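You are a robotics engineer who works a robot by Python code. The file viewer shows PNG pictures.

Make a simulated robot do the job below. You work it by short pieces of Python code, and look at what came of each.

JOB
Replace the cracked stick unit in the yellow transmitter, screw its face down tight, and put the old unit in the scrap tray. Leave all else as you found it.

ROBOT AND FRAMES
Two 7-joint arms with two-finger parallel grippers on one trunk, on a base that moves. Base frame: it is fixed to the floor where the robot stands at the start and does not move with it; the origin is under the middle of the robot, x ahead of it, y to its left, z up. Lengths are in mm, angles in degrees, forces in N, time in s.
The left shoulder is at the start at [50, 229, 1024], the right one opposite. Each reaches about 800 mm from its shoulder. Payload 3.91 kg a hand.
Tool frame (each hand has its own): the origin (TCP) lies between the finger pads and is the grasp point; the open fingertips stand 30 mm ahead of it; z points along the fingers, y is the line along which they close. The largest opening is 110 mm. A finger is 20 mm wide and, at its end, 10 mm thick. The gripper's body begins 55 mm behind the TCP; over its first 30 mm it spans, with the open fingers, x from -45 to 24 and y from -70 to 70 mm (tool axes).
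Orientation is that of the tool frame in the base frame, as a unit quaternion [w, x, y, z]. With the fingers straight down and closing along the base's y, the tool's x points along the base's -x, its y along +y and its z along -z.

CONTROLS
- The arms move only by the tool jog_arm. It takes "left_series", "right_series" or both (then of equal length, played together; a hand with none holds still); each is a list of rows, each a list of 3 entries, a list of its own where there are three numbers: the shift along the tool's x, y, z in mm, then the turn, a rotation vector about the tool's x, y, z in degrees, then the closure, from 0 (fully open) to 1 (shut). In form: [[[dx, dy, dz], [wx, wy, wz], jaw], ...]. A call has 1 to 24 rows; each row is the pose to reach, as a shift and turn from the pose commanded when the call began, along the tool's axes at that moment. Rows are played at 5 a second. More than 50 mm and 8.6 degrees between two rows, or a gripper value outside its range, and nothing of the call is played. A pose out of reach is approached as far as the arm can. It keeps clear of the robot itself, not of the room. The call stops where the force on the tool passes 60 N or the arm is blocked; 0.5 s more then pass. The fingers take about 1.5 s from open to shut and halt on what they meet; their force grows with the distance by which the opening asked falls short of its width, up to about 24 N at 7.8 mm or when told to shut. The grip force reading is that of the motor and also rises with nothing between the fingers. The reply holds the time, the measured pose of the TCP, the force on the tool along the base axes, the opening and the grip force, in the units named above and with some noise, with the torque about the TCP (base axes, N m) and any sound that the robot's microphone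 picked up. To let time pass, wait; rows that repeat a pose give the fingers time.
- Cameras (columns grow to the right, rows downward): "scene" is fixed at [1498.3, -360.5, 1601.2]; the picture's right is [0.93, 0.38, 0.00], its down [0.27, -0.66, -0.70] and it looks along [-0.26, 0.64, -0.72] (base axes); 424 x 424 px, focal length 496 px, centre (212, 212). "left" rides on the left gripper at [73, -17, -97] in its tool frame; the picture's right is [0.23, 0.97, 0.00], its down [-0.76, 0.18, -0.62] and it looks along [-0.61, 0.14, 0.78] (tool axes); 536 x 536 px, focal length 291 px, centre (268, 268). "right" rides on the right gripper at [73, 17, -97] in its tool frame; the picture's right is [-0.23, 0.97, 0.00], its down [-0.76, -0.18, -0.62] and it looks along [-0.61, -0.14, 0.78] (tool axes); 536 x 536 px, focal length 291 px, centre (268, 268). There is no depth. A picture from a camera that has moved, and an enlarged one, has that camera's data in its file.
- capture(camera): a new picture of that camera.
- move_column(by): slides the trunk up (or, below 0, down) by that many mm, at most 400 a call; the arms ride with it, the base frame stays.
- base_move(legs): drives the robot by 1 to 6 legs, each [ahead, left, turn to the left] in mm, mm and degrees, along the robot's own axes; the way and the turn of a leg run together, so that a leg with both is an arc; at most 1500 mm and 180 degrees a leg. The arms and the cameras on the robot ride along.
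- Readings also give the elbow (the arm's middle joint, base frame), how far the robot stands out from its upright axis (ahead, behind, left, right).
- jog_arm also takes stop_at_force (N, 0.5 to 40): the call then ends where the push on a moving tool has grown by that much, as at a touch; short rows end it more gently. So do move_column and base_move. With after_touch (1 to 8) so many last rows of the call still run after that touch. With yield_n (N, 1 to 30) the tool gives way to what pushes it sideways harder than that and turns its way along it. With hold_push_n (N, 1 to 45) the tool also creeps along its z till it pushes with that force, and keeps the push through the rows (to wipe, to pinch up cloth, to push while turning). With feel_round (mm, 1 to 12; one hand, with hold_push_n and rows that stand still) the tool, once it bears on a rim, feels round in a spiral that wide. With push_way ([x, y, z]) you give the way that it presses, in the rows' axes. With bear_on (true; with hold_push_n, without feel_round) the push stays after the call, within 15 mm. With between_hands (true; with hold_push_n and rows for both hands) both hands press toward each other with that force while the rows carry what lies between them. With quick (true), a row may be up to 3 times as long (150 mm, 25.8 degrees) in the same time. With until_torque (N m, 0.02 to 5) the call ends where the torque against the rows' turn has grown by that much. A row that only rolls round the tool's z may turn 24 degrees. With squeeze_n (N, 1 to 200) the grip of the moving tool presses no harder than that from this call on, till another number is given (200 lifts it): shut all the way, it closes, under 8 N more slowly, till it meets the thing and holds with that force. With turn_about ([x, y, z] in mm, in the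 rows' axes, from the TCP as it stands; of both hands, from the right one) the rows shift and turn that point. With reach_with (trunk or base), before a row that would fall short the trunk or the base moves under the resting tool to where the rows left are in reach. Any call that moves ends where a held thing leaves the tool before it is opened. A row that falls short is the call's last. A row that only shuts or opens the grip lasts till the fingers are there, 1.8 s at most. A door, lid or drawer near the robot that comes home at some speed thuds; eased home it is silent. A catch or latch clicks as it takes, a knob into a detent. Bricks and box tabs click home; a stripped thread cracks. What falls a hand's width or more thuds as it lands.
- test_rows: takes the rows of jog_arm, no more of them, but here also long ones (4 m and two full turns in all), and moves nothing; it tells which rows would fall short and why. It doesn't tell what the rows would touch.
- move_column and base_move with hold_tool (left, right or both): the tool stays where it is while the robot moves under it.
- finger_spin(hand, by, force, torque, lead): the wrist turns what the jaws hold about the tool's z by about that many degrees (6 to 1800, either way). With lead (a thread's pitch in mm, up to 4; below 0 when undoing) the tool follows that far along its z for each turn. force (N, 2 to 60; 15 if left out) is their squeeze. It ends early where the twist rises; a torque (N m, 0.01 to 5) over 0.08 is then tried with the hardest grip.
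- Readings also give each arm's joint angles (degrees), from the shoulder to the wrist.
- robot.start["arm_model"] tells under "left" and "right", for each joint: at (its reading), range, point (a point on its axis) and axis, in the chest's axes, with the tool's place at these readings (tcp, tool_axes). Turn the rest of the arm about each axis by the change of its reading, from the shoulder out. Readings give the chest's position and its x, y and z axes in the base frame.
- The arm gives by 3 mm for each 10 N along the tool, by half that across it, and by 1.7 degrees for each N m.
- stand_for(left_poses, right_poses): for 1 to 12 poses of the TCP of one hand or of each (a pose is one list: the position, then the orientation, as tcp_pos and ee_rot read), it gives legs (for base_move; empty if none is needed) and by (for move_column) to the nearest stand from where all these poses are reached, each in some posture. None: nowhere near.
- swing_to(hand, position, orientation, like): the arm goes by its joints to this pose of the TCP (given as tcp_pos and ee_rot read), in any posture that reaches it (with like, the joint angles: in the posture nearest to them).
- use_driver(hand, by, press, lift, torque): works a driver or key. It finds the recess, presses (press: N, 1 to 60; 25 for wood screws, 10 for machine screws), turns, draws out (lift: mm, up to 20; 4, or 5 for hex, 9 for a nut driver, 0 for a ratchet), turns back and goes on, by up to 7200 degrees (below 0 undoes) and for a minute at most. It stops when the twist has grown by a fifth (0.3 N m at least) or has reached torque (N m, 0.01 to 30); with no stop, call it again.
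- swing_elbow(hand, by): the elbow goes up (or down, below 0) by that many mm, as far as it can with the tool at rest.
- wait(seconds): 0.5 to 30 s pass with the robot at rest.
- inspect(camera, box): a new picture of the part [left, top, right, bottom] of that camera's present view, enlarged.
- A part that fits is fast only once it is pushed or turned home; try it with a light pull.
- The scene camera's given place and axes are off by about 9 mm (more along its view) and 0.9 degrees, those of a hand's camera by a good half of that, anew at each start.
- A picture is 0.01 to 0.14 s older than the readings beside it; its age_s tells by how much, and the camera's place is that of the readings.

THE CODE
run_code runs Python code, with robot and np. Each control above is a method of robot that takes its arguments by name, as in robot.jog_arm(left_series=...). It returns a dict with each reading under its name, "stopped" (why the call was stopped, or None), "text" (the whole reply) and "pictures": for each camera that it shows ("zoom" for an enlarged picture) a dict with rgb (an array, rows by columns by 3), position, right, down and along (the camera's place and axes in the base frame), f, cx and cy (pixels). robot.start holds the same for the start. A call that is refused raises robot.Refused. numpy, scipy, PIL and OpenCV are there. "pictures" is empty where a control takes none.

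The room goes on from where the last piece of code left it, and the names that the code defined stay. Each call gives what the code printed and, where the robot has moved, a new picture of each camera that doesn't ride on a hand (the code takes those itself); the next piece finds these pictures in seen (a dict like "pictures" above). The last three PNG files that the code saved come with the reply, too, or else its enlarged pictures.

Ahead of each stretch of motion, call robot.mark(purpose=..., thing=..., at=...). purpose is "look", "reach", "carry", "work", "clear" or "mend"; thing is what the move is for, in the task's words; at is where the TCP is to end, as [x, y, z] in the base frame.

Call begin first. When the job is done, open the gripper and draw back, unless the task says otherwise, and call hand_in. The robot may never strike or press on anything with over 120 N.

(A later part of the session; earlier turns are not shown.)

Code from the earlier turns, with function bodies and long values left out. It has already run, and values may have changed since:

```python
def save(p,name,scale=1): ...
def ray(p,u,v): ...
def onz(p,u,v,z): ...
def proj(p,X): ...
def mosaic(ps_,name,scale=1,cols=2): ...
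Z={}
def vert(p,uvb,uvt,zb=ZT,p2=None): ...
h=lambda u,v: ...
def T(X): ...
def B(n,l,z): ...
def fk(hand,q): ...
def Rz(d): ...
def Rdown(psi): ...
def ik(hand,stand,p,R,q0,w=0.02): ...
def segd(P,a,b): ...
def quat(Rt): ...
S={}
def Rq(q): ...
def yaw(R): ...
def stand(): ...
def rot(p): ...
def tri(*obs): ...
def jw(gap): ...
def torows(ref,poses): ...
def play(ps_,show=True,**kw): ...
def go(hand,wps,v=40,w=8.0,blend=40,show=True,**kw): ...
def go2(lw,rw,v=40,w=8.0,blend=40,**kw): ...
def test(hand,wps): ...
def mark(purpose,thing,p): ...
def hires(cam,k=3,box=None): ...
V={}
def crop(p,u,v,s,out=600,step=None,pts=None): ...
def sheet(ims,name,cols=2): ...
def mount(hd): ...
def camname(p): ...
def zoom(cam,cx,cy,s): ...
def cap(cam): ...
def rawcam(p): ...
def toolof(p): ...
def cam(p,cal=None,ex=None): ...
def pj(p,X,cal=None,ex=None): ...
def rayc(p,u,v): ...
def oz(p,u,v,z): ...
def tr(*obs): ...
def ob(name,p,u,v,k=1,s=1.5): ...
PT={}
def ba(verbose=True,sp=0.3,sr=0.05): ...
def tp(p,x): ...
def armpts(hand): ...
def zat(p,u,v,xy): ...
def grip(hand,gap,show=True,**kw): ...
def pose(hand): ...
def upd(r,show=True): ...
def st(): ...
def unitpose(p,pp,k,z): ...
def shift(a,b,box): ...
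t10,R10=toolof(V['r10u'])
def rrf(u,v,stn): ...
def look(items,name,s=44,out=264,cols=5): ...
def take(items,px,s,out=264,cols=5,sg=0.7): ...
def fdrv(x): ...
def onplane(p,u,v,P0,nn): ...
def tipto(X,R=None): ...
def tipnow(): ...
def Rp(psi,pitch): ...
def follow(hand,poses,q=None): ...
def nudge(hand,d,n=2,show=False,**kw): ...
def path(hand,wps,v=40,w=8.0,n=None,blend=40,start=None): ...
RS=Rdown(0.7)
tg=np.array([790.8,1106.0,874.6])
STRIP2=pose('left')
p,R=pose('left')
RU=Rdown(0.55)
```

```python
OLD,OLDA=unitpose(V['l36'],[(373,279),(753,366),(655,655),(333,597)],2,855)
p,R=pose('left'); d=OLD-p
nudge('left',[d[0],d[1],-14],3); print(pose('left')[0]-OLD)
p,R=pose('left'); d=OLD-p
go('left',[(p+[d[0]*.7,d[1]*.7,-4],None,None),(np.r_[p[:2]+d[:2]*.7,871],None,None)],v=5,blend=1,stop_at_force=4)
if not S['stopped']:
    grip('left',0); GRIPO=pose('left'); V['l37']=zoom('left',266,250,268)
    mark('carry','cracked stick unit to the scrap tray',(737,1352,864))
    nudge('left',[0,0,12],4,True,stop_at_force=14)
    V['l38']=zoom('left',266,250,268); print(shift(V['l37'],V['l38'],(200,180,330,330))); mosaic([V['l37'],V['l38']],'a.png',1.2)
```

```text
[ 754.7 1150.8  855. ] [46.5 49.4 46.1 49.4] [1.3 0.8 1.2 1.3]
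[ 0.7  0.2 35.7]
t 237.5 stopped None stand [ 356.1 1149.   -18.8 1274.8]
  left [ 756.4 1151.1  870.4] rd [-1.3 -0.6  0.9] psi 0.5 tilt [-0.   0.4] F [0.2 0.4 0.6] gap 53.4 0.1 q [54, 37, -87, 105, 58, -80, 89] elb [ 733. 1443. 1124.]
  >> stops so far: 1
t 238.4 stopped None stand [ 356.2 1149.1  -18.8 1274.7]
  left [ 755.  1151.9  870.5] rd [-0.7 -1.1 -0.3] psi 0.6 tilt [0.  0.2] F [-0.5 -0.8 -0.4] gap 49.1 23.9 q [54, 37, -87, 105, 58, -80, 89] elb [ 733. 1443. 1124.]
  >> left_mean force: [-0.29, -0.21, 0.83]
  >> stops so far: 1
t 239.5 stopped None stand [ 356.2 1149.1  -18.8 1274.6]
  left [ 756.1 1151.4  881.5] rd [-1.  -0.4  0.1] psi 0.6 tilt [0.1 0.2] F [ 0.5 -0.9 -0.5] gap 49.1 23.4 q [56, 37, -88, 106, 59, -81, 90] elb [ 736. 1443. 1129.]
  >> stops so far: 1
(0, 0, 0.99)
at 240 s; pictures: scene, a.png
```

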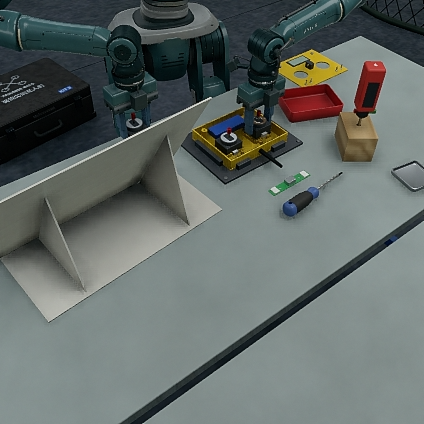

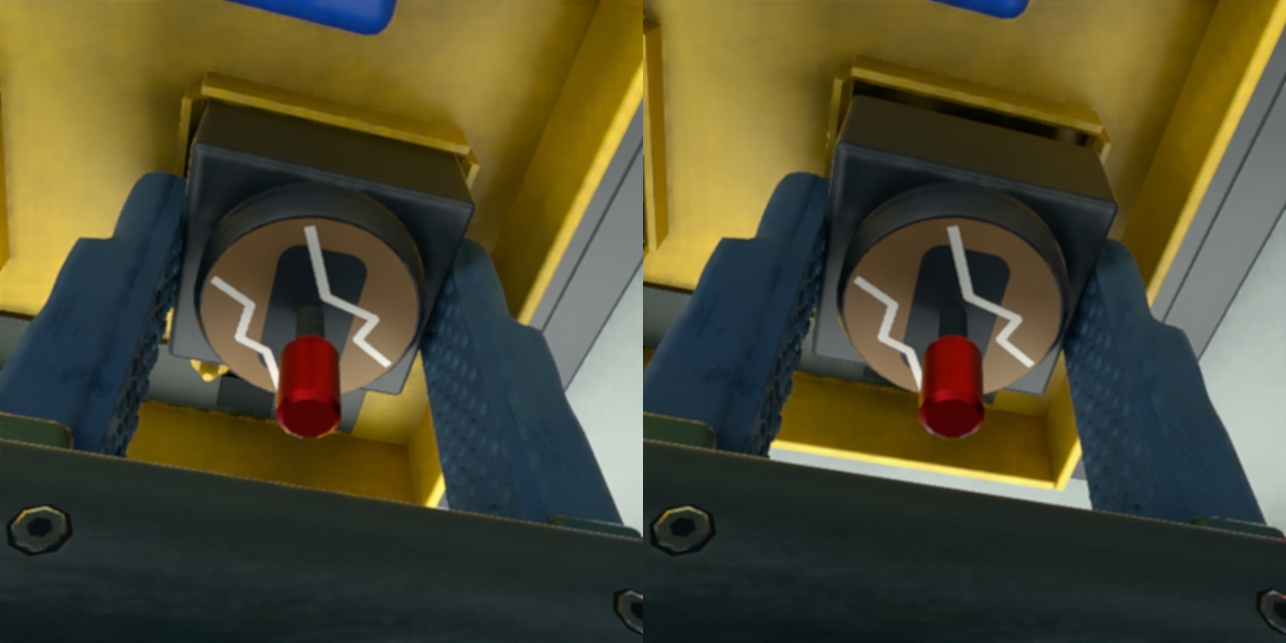

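```python
p,R=pose('left'); Rs=Rdown(-15)
go('left',[(p+[0,0,45],None,None),((737,1352,926),Rs,None),((737,1352,872),None,None)],v=22,blend=15)
if not S['stopped']:
    go('left',[((737,1352,866),None,None),((737,1352,857),None,None)],v=4,blend=1,stop_at_force=2.5)
V['s39']=zoom('scene',256,130,56); save(V['s39'],'a.png',2.4)
save(cap('left'),'b.png',1.2)
```

```text
t 243.0 stopped None stand [ 355.7 1149.5  -18.8 1273. ]
  left [ 736.9 1352.6  873.9] rd [-1.1 -1.3 -1.4] psi -15.0 tilt [-0.1  0.2] F [-1.5 -1.2 -0.7] gap 49.1 24.2 q [51, 74, -92, 121, 58, -64, 59] elb [ 649. 1600. 1206.]
  >> stops so far: 1
t 244.5 stopped stopped in row 5 (left hand): the force on the tool changed by as much as was asked; the commanded pose now lies on the row's line, as far along as the tool got stand [ 355.5 1149.4  -18.8 1273. ]
  left [ 735.  1352.5  863.9] rd [-0.1 -1.1 -0.7] psi -15.0 tilt [-0.1  0.1] F [0.3 1.  0.4] gap 49.1 23.7 q [50, 73, -92, 120, 57, -63, 60] elb [ 649. 1599. 1202.]
  >> stops so far: 1
  >> stopped in row 5 (left hand): the force on the tool changed by as much as was asked; the commanded pose now lies on the row's line, as far along as the tool got
at 245 s; pictures: scene, a.png, b.png
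```

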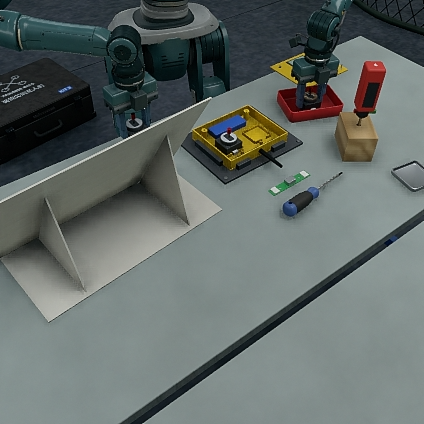

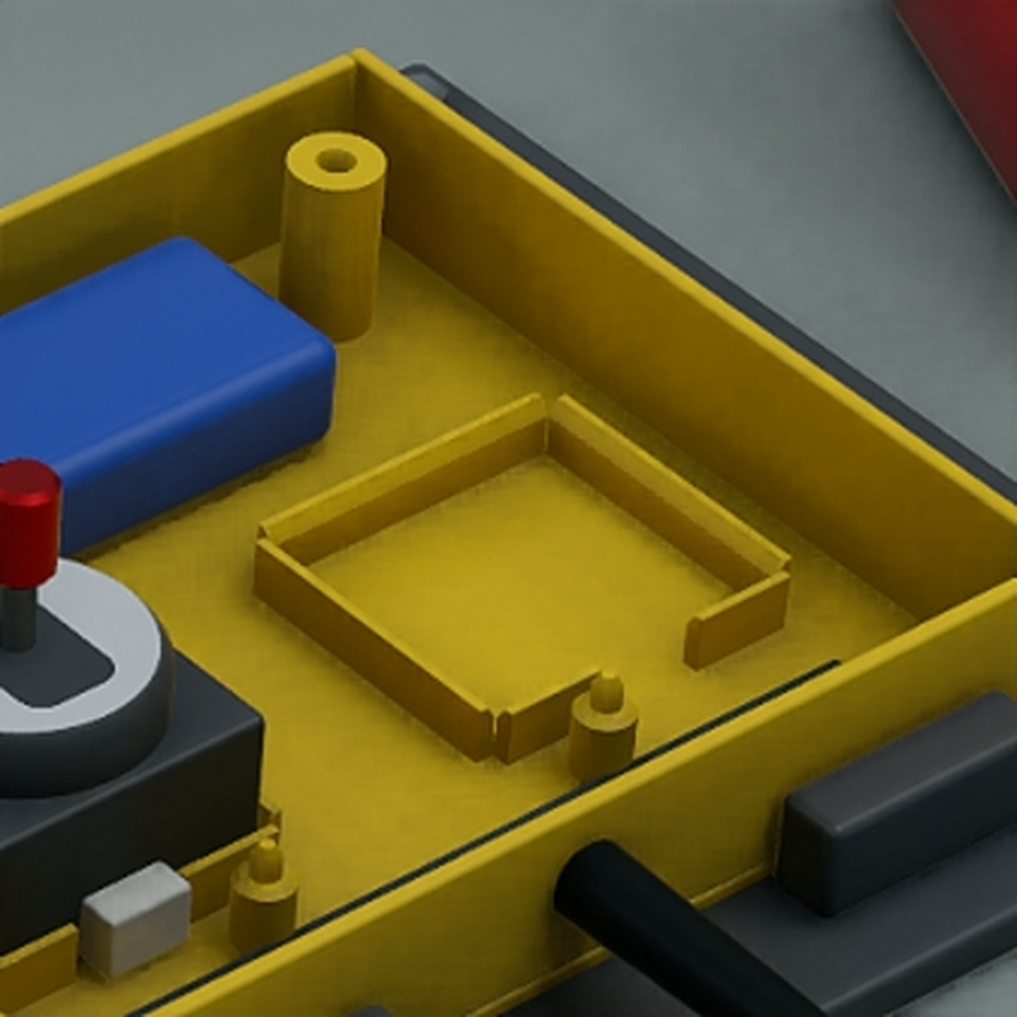

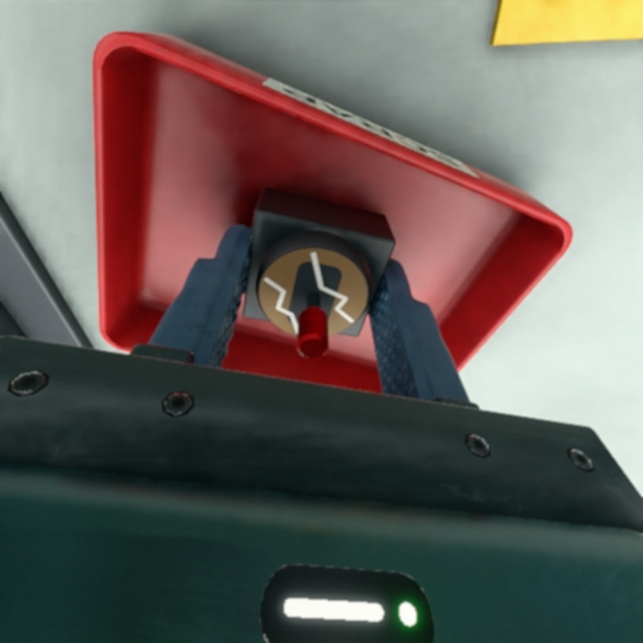

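```python
pk=np.array([oz(V['s39'],u/2.4,v/2.4,838.6) for u,v in [(253,533),(551,390),(797,565),(496,718)]]); print(pk,pk.mean(0))
POCK=np.array([754.6,1151.0,855.])
c,a=unitpose(V['r10u'],[(639,118),(688,511),(243,595),(93,240)],1.5,845.2); UOFF=R10.T@(c-t10); UYAW=a-yaw(R10); print(UOFF,UYAW)
mark('clear','old stick unit in the scrap tray',(737,1352,950))
grip('left',62,False)
RN=Rdown(0.6-UYAW); seat=POCK-RN@UOFF; print(seat)
mark('carry','new stick unit into the pocket',seat)
p,R=pose('left'); t,Rr=pose('right')
rw=[((660,950,955),None,None),(np.r_[seat[:2],958],RN,None),(np.r_[seat[:2],908],None,None)]
test('right',rw)
SHOW=['left','right']
rp=path('right',rw,v=26,blend=22); lp=path('left',[(p+[0,0,88],None,None)],v=22); lp=lp+[lp[-1]]*(len(rp)-len(lp))
play({'left':lp,'right':rp})
V['r40']=hires('right',2,(0,0,536)); save(V['r40'],'a.png',1.1)
V['s40']=zoom('scene',256,125,70); save(V['s40'],'b.png',2)
print(shift(V['r10u'],zoom('right',266,250,178),(170,170,390,380)))
```

```text
[[ 729.6 1122.9  838.6]
 [ 728.8 1177.8  838.6]
 [ 779.1 1178.9  838.6]
 [ 780.4 1123.4  838.6]] [ 754.5 1150.8  838.6]
[1073.7  571.8  845.2] [49.  44.6 49.1 44.9] [ 9.8  9.5 10.1  9.4]
[ 2.   0.  13.8] -0.5364634581774528
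[ 756.6 1151.   868.8]
every row is in reach
t 248.7 stopped None stand [ 355.7 1149.5  -18.8 1273.1]
  left [ 734.3 1353.7  951.2] rd [-1.6 -0.7 -2. ] psi -15.0 tilt [0.1 0.1] F [-0.1  0.  -0.2] gap 62.0 0.1 q [57, 80, -85, 131, 67, -73, 57] elb [ 633. 1619. 1235.]
  right [ 756.4 1152.4  906.5] rd [ 1.7 -0.9  1.1] psi 1.0 tilt [-0.1 -0.1] F [-0.3 -0.5 -0.7] gap 49.1 23.6 q [60, -9, -87, 71, -121, 87, -119] elb [ 600.  896. 1122.]
  >> stops so far: 1
(0, 0, 0.97)
at 249 s; pictures: scene, a.png, b.png
```

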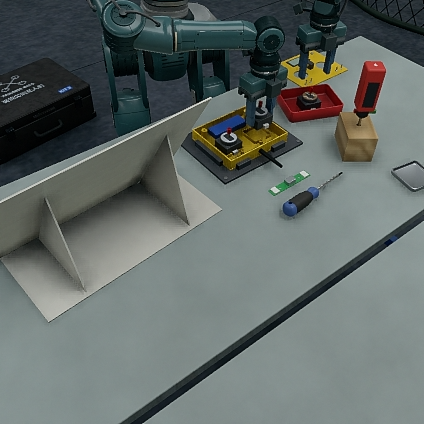

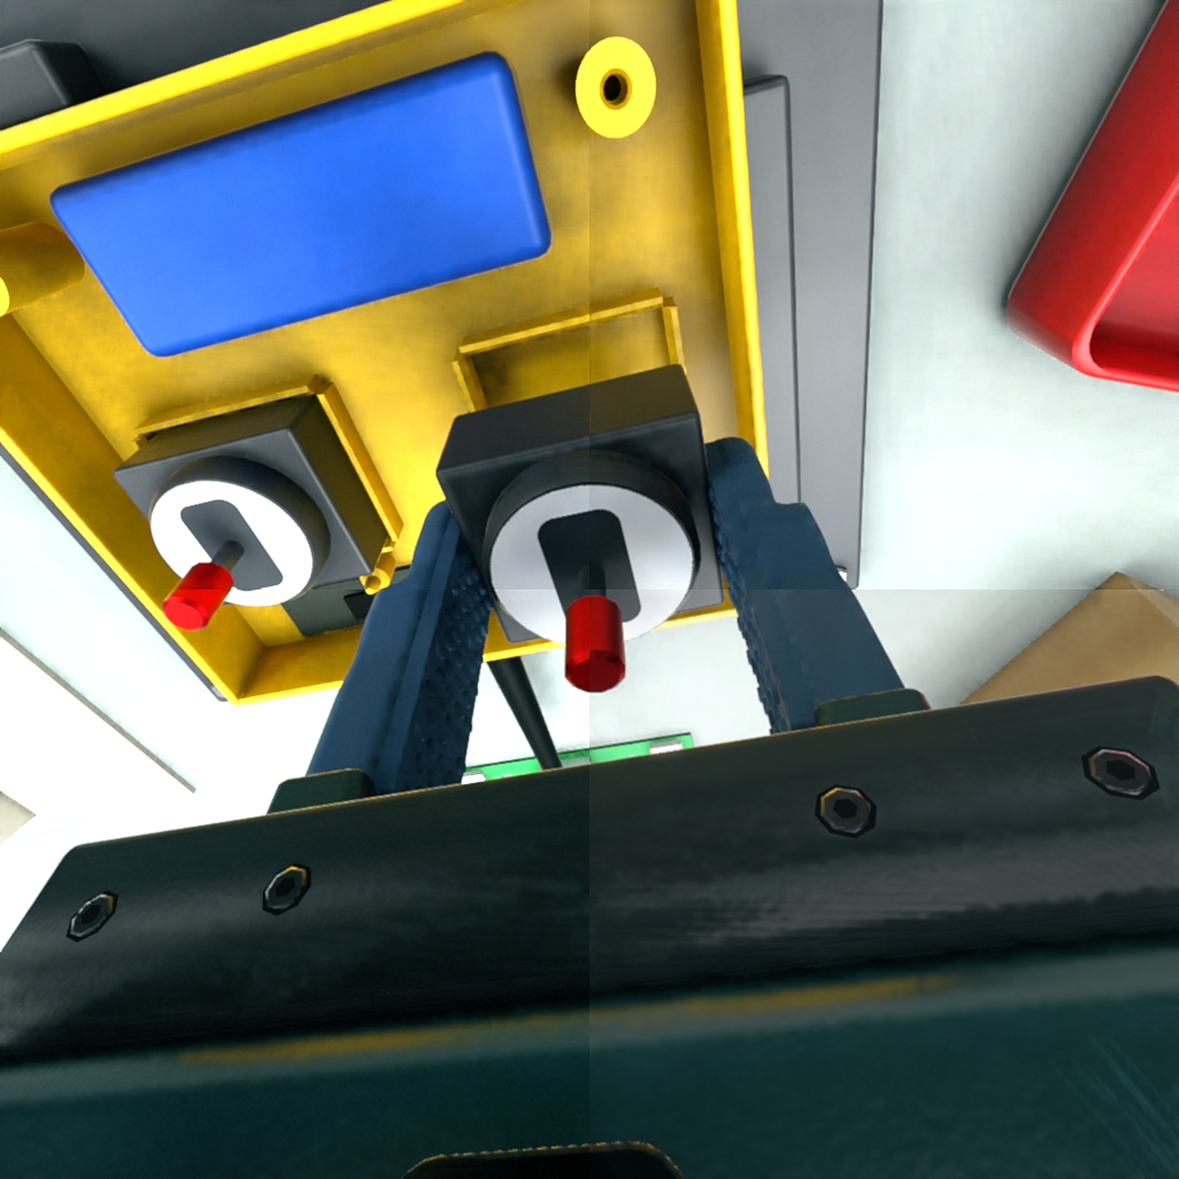

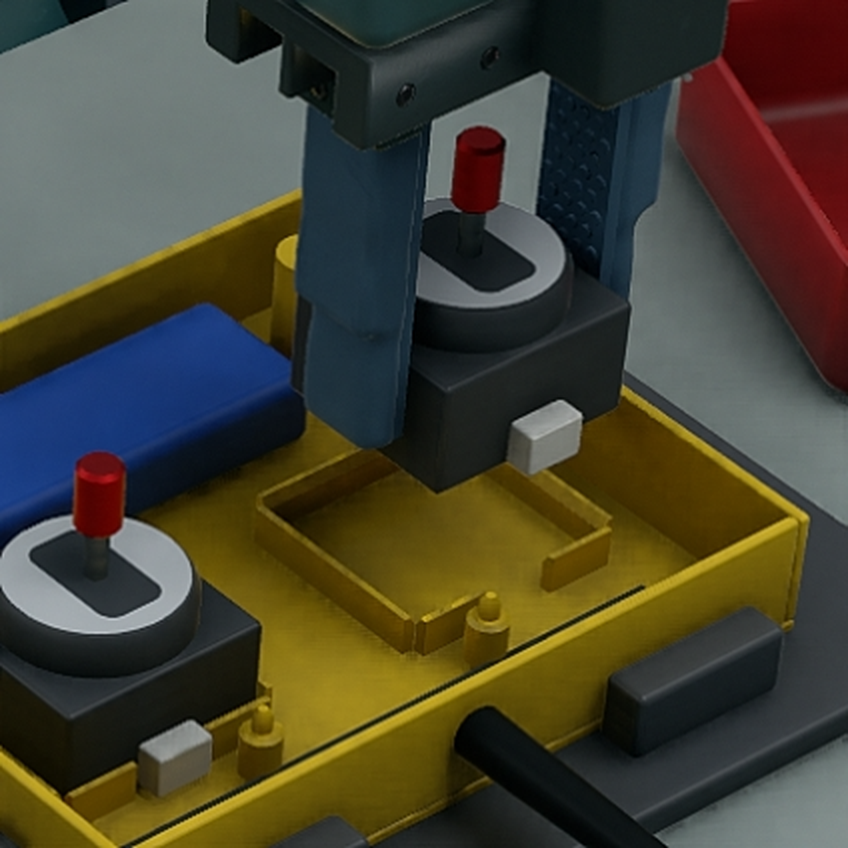

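```python
SHOW=['right']
print(oz(V['r40'],615/1.1,88/1.1,856.5)-[687,1172,856.5], oz(V['r40'],185/1.1,613/1.1,891.7)-PT['redR'], oz(V['r40'],449/1.1,350/1.1,838.6)-pk[0],oz(V['r40'],676/1.1,285/1.1,838.6)-pk[1])
t,R=pose('right'); red,e=tr((V['r40'],595/1.1,672/1.1),(V['s40'],481/2,138/2)); cr,e2=tr((V['r40'],724/1.1,603/1.1),(V['s40'],631/2,305/2)); cl,e3=tr((V['r40'],507/1.1,643/1.1),(V['s40'],442/2,392/2)); print(red,e,t+R@UOFF,cr,cl,e2,e3)
d=POCK-(t+R@UOFF)
nudge('right',[d[0],d[1],-22],4,True); t,R=pose('right'); print(POCK-(t+R@UOFF))
V['r41']=zoom('right',266,230,178); save(V['r41'],'a.png',1.7); V['s41']=zoom('scene',256,125,70); save(V['s41'],'b.png',2)
```

```text
[-1.2  0.2  0. ] [-1.9  3.3  0. ] [-2.7  0.4  0. ] [-4.3  2.   0. ]
[ 754.7 1152.6  928.2] [0.3 0.3] [ 754.4 1152.3  892.6] [ 777.1 1177.1  891.8] [ 777.3 1127.5  892. ] [0.2 0.2] [0.1 0.1]
t 250.0 stopped None stand [ 355.7 1149.5  -18.8 1273.1]
  right [ 756.2 1149.6  885.8] rd [ 1.7 -0.7  0.3] psi 1.1 tilt [ 0.  -0.1] F [ 0.2 -0.3 -0.2] gap 49.1 23.9 q [58, -9, -89, 69, -122, 85, -121] elb [ 595.  900. 1114.]
  >> stops so far: 1
[  0.3   1.5 -16.9]
at 250 s; pictures: scene, a.png, b.png
```

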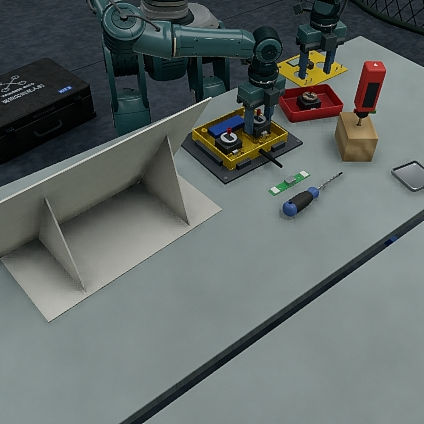

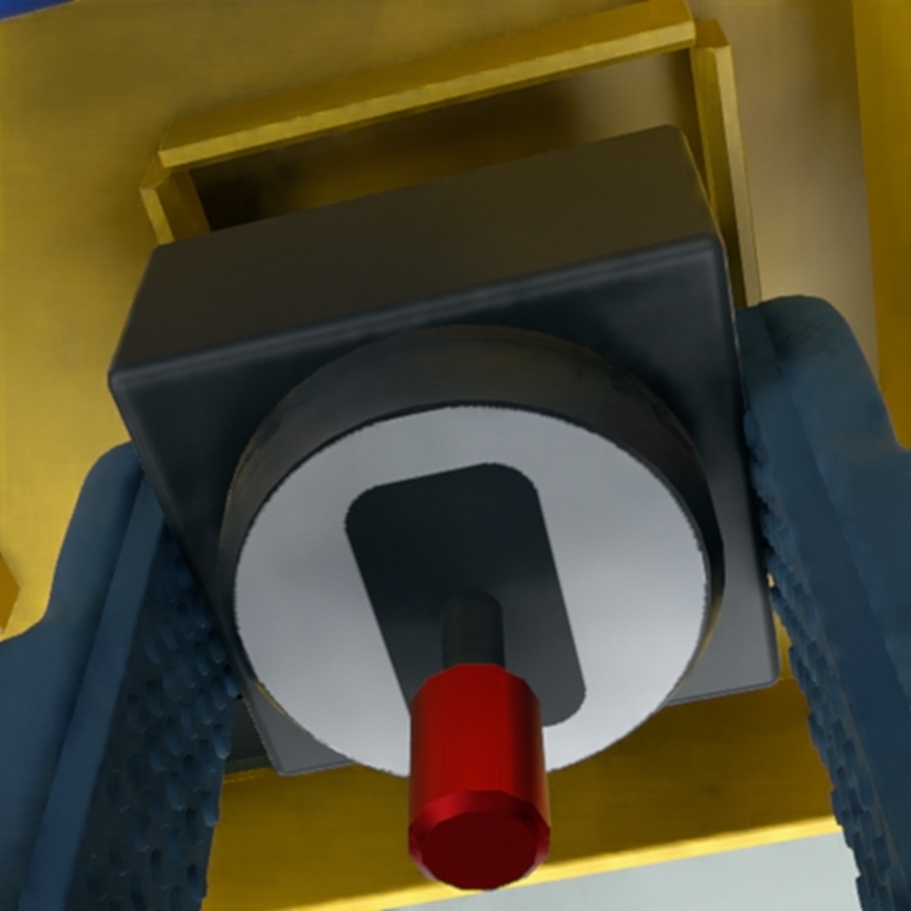

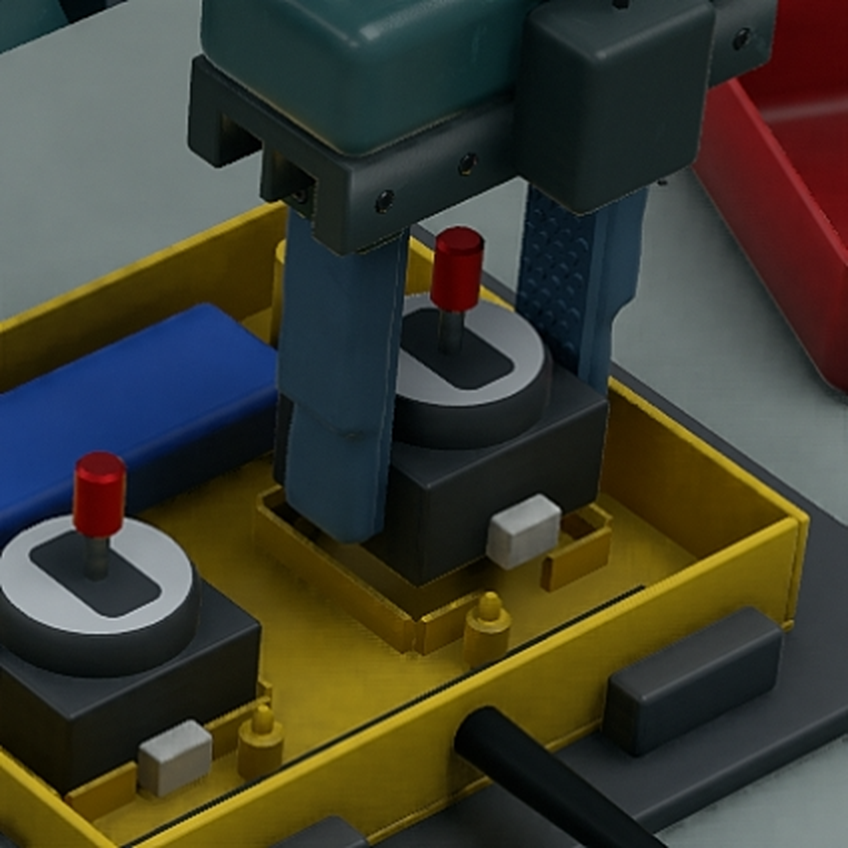

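```python
for z in (838.6,837.5): 
    a_,b_=oz(V['r41'],161/1.7,160/1.7,z),oz(V['r41'],694/1.7,33/1.7,z); print(a_,b_,(a_+b_)/2)
mark('work','seat the new stick unit',seat)
t,R=pose('right')
go('right',[(t+[0.2,1.3,-5],None,None),(t+[0.2,1.3,-20],None,None)],v=3.5,blend=1,stop_at_force=6)
t,R=pose('right'); print(POCK-(t+R@UOFF))
V['s42']=zoom('scene',256,125,70); save(V['s42'],'b.png',2); print(pj(V['s42'],PT['redL'])*2)
```

```text
[ 727.6 1126.   838.6] [ 727.2 1176.6  838.6] [ 727.4 1151.3  838.6]
[ 728.  1125.7  837.5] [ 727.5 1176.7  837.5] [ 727.7 1151.2  837.5]
t 251.6 stopped stopped in row 5 (right hand): the force on the tool changed by as much as was asked; the commanded pose now lies on the row's line, as far along as the tool got stand [ 355.5 1149.5  -18.8 1273. ]
  right [ 757.4 1151.3  879.5] rd [ 0.5 -0.2 -0.4] psi 0.9 tilt [0. 0.] F [-0.2 -0.9  1.2] gap 49.1 23.8 q [58, -10, -90, 67, -122, 84, -121] elb [ 596.  904. 1110.]
  >> stops so far: 1
  >> stopped in row 5 (right hand): the force on the tool changed by as much as was asked; the commanded pose now lies on the row's line, as far along as the tool got
[ -0.8  -0.2 -10.7]
[454.  298.1]
at 252 s; pictures: scene, b.png
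```

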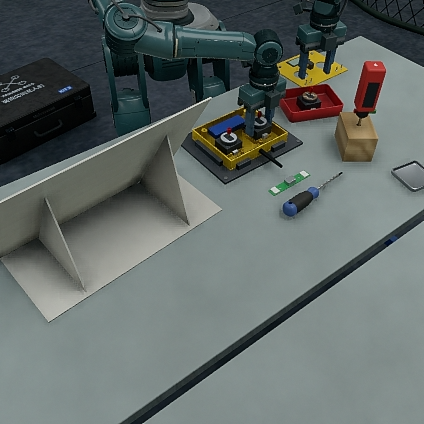

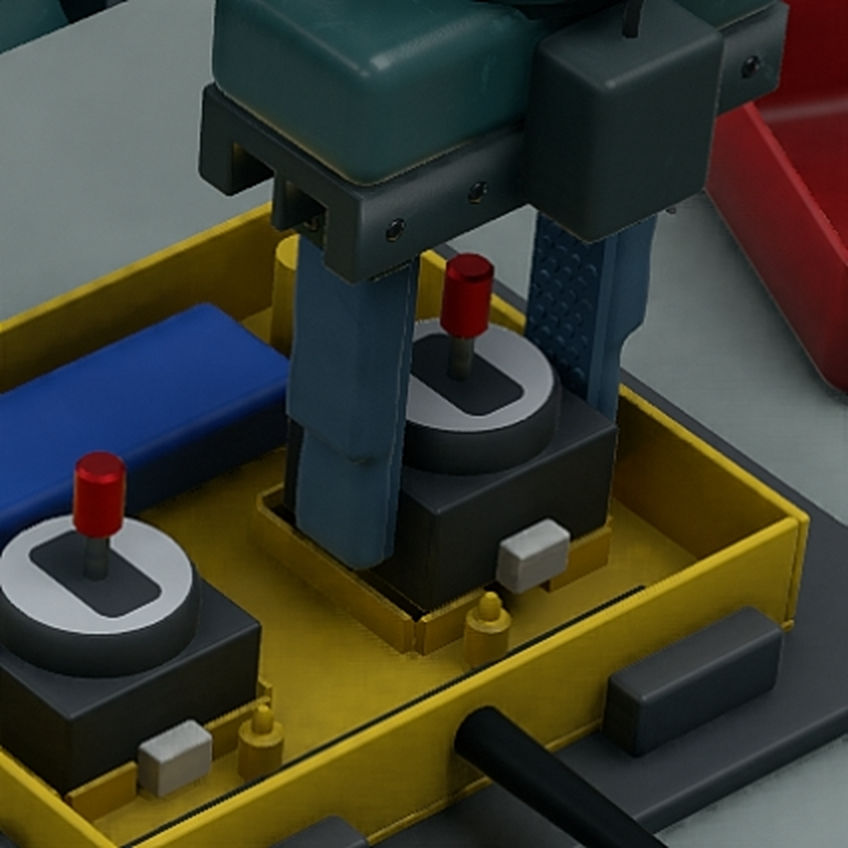

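```python
V['r42']=zoom('right',266,230,178); save(V['r42'],'a.png',1.7)
print(shift(V['r41'],V['r42'],(170,250,390,480)), S['right_ft_torque'])
print(tr((V['s42'],469/2,265/2),(V['r42'],479/1.7,852/1.7)),oz(V['s42'],469/2,265/2,902.1),PT['redL'])
V['s42z']=zoom('scene',260,137,40); save(V['s42z'],'b.png',2.4)
p=cap('left'); uv=pj(p,[755,1176,840]); print(uv); V['l42']=zoom('left',*uv,120); save(rot(V['l42']),'c.png',1.7)
```

```text
(0, 0, 1.0) [0.03, -0.04, -0.01]
(array([ 757. , 1151. ,  900.7]), array([0., 0.])) [ 758.5 1149.6  902.1] [ 754.2 1150.6  891.4]
[ 32.5 199.6]
at 252 s; pictures: a.png, b.png, c.png
```

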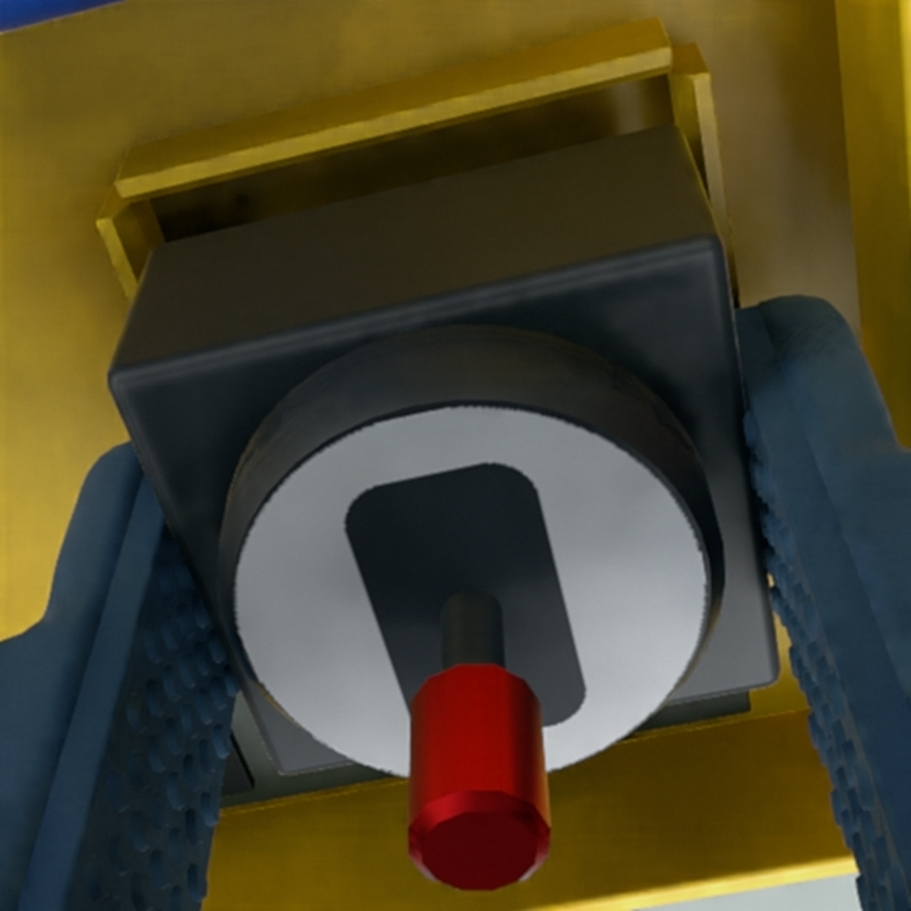

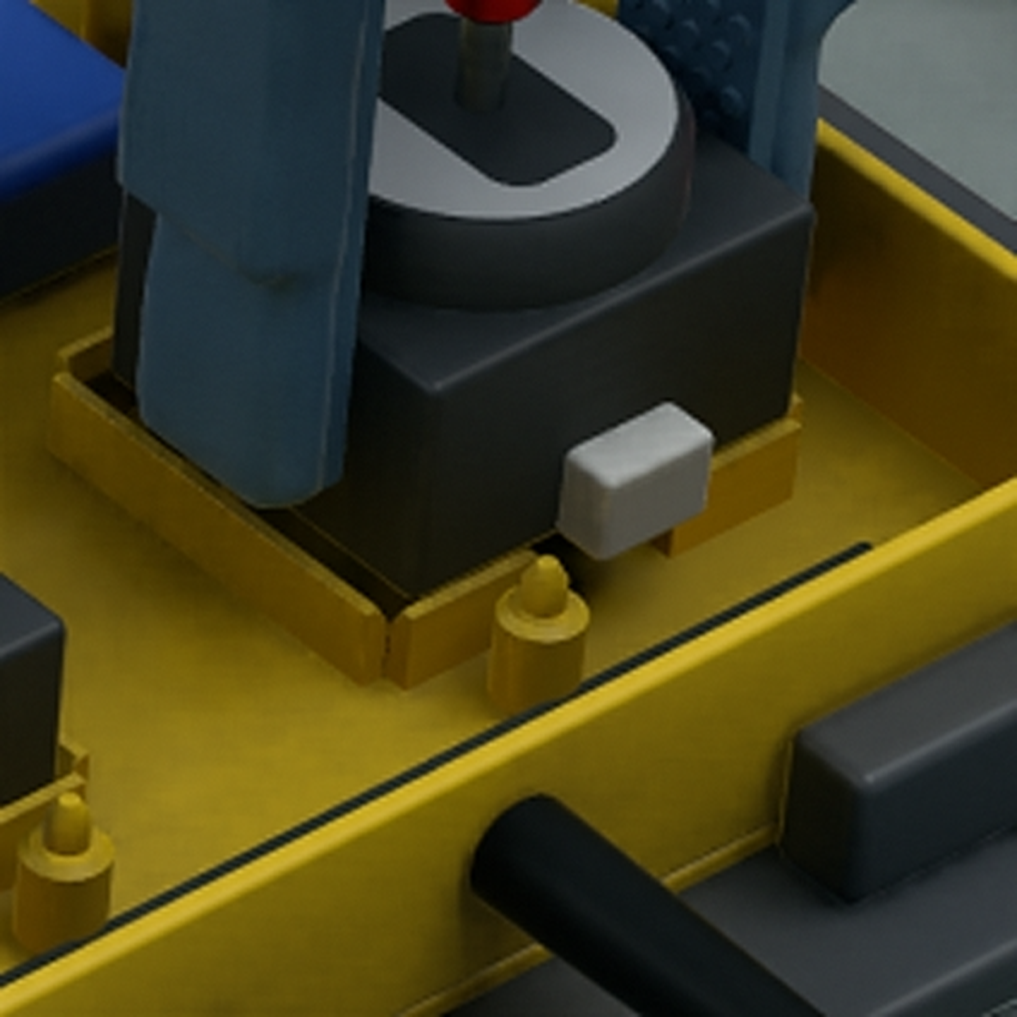

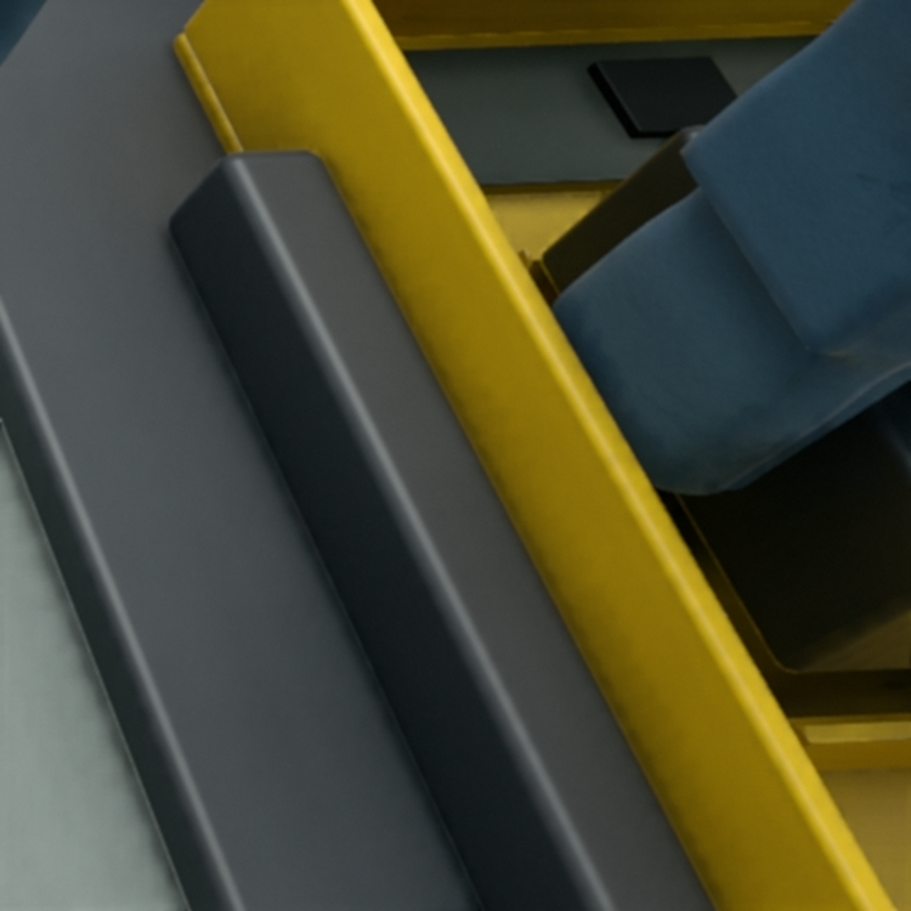

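```python
t,R=pose('right')
go('right',[(t+[-3.0,-0.2,0.4],None,None),(t+[-3.0,-0.2,-13],None,None)],v=3,blend=0.5,stop_at_force=7)
t,R=pose('right')
V['s43']=zoom('scene',256,125,70); save(V['s43'],'b.png',2); V['r43']=zoom('right',266,230,178); save(V['r43'],'a.png',1.4)
```

```text
t 253.6 stopped stopped in row 8 (right hand): the force on the tool changed by as much as was asked; the commanded pose now lies on the row's line, as far along as the tool got stand [ 355.6 1149.5  -18.8 1273. ]
  right [ 755.3 1151.3  871.4] rd [ 0.5  0.4 -1.2] psi 1.0 tilt [ 0.  -0.1] F [-0.2 -0.6  0.7] gap 49.1 23.3 q [57, -10, -90, 67, -122, 83, -121] elb [ 596.  904. 1107.]
  >> stops so far: 1
  >> stopped in row 8 (right hand): the force on the tool changed by as much as was asked; the commanded pose now lies on the row's line, as far along as the tool got
at 254 s; pictures: scene, b.png, a.png
```

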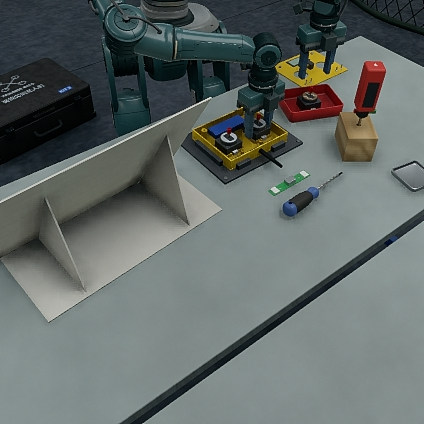

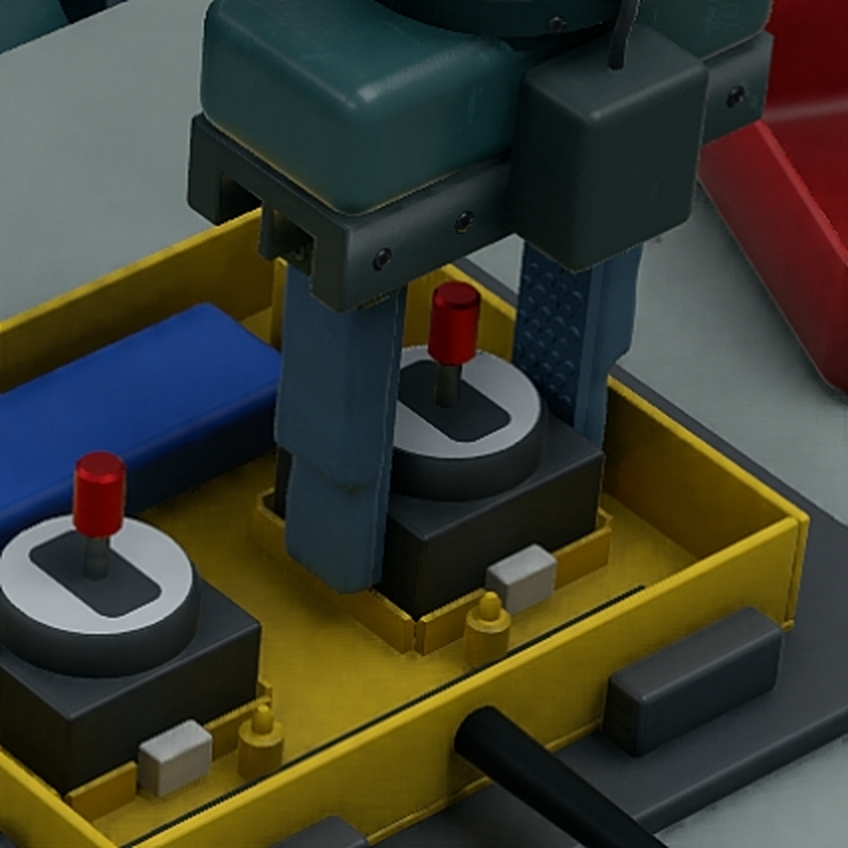

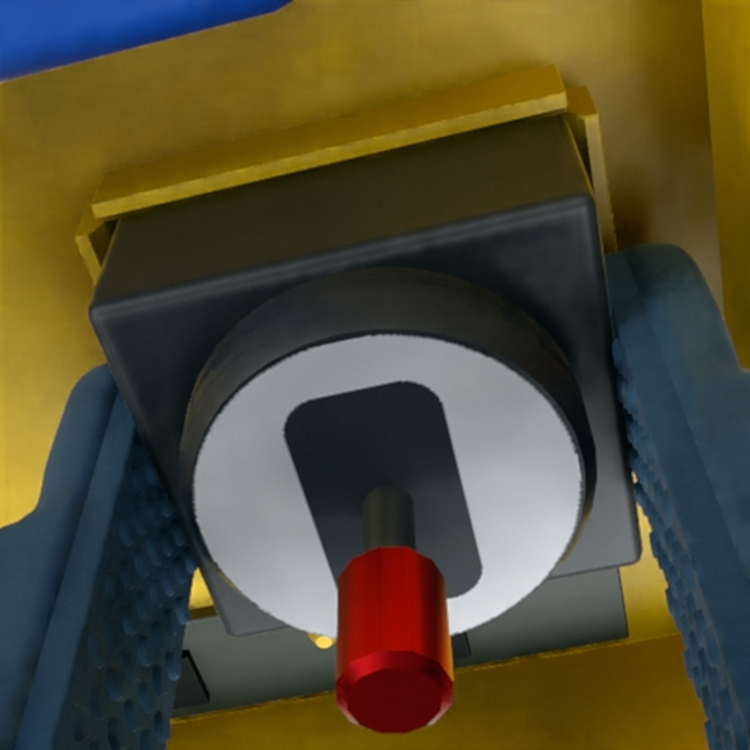

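```python
mark('clear','new stick unit',(640,950,1000))
grip('right',54.5)
V['s44']=zoom('scene',262,130,70)
sheet([crop(Z['txR'],190,150,110,550),crop(V['s44'],190,150,110,550)],'a.png')
```

```text
t 254.1 stopped None stand [ 355.7 1149.5  -18.8 1273.1]
  right [ 754.5 1152.2  872.4] rd [-0.3 -0.2 -2.7] psi 0.9 tilt [-0.   0.1] F [-0.4  0.   0.4] gap 54.3 0.0 q [57, -10, -90, 67, -122, 83, -121] elb [ 591.  901. 1109.]
  >> right_mean force: [-0.32, -0.17, 0.29]
  >> stops so far: 1
at 254 s; pictures: scene, a.png
```

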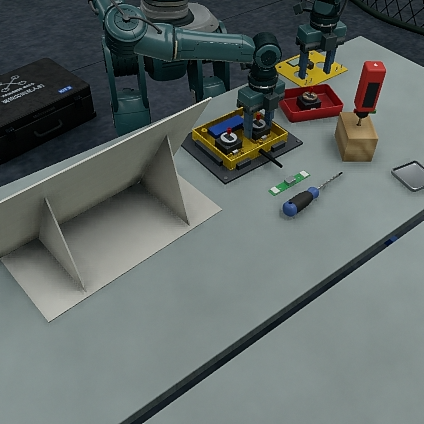

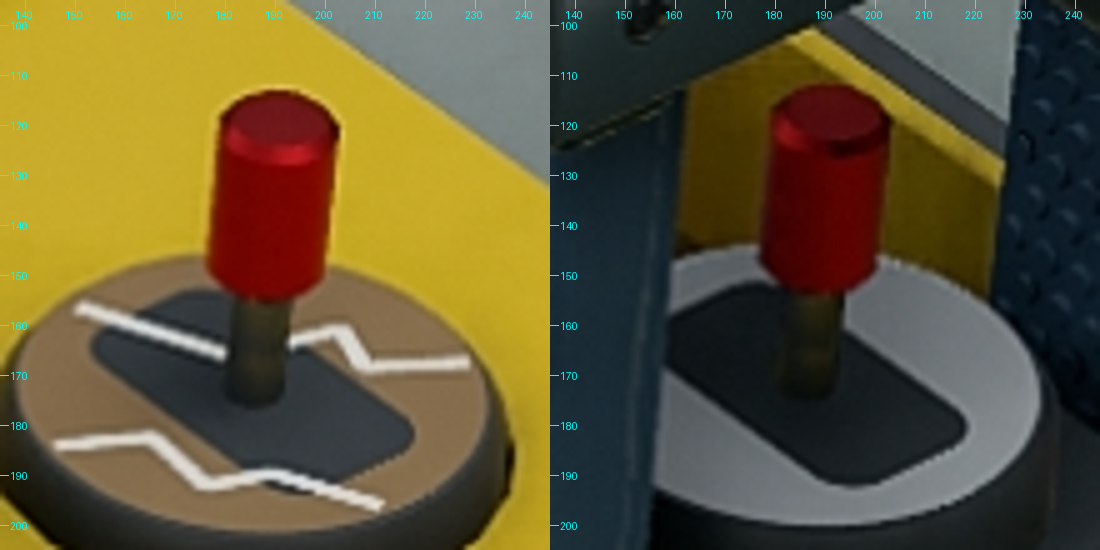

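```python
SHOW=['left','right']
t,Rr=pose('right'); p,R=pose('left')
WAITR=(np.array([655,945,1015.]),Rp(40,15))
rw=[(t+[0,0,40],None,None),(t+[0,0,85],None,None),(WAITR[0],WAITR[1],80)]
test('right',rw); print(follow('right',path('right',rw))[:2])
mark('clear','new stick unit',WAITR[0])
go('right',rw,v=26,blend=20,show=False)
mark('reach','green strip',STRIP2[0])
tg=STRIP2[0]+[-1.0,0,0]
lw=[((840,1200,960),Rdown(-5),40),(tg+[0,0,85],RS,32),(tg+[0,0,24],None,None)]
if not S['stopped']: go('left',lw,v=30,blend=30)
V['l45']=zoom('left',266,230,268); save(V['l45'],'a.png',2)
V['r45']=hires('right',2,(100,40,340)); save(V['r45'],'b.png',1)
```

```text
every row is in reach
(array([  66.9,   44.9,  -81.6,  129.3, -113.8,   80.1, -156. ]), np.float64(0.002506412465441483))
t 260.7 stopped None stand [ 355.7 1149.5  -18.8 1272.7]
  left [ 927.8 1106.6  878. ] rd [-1.6 -0.4 -1.5] psi 0.6 tilt [-0.2 -0. ] F [ 0.5  0.5 -0.4] gap 33.0 0.0 q [64, 19, -83, 58, 70, -76, 59] elb [ 759. 1343. 1145.]
  right [ 655.7  943.1 1014.5] rd [-0.3  0.7 -1.7] psi 39.9 tilt [11.2  9.4] F [ 0.  -0.8  0.6] gap 80.2 0.0 q [68, 45, -83, 129, -114, 80, -156] elb [ 469.  653. 1189.]
  >> stops so far: 1
at 261 s; pictures: scene, a.png, b.png
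```

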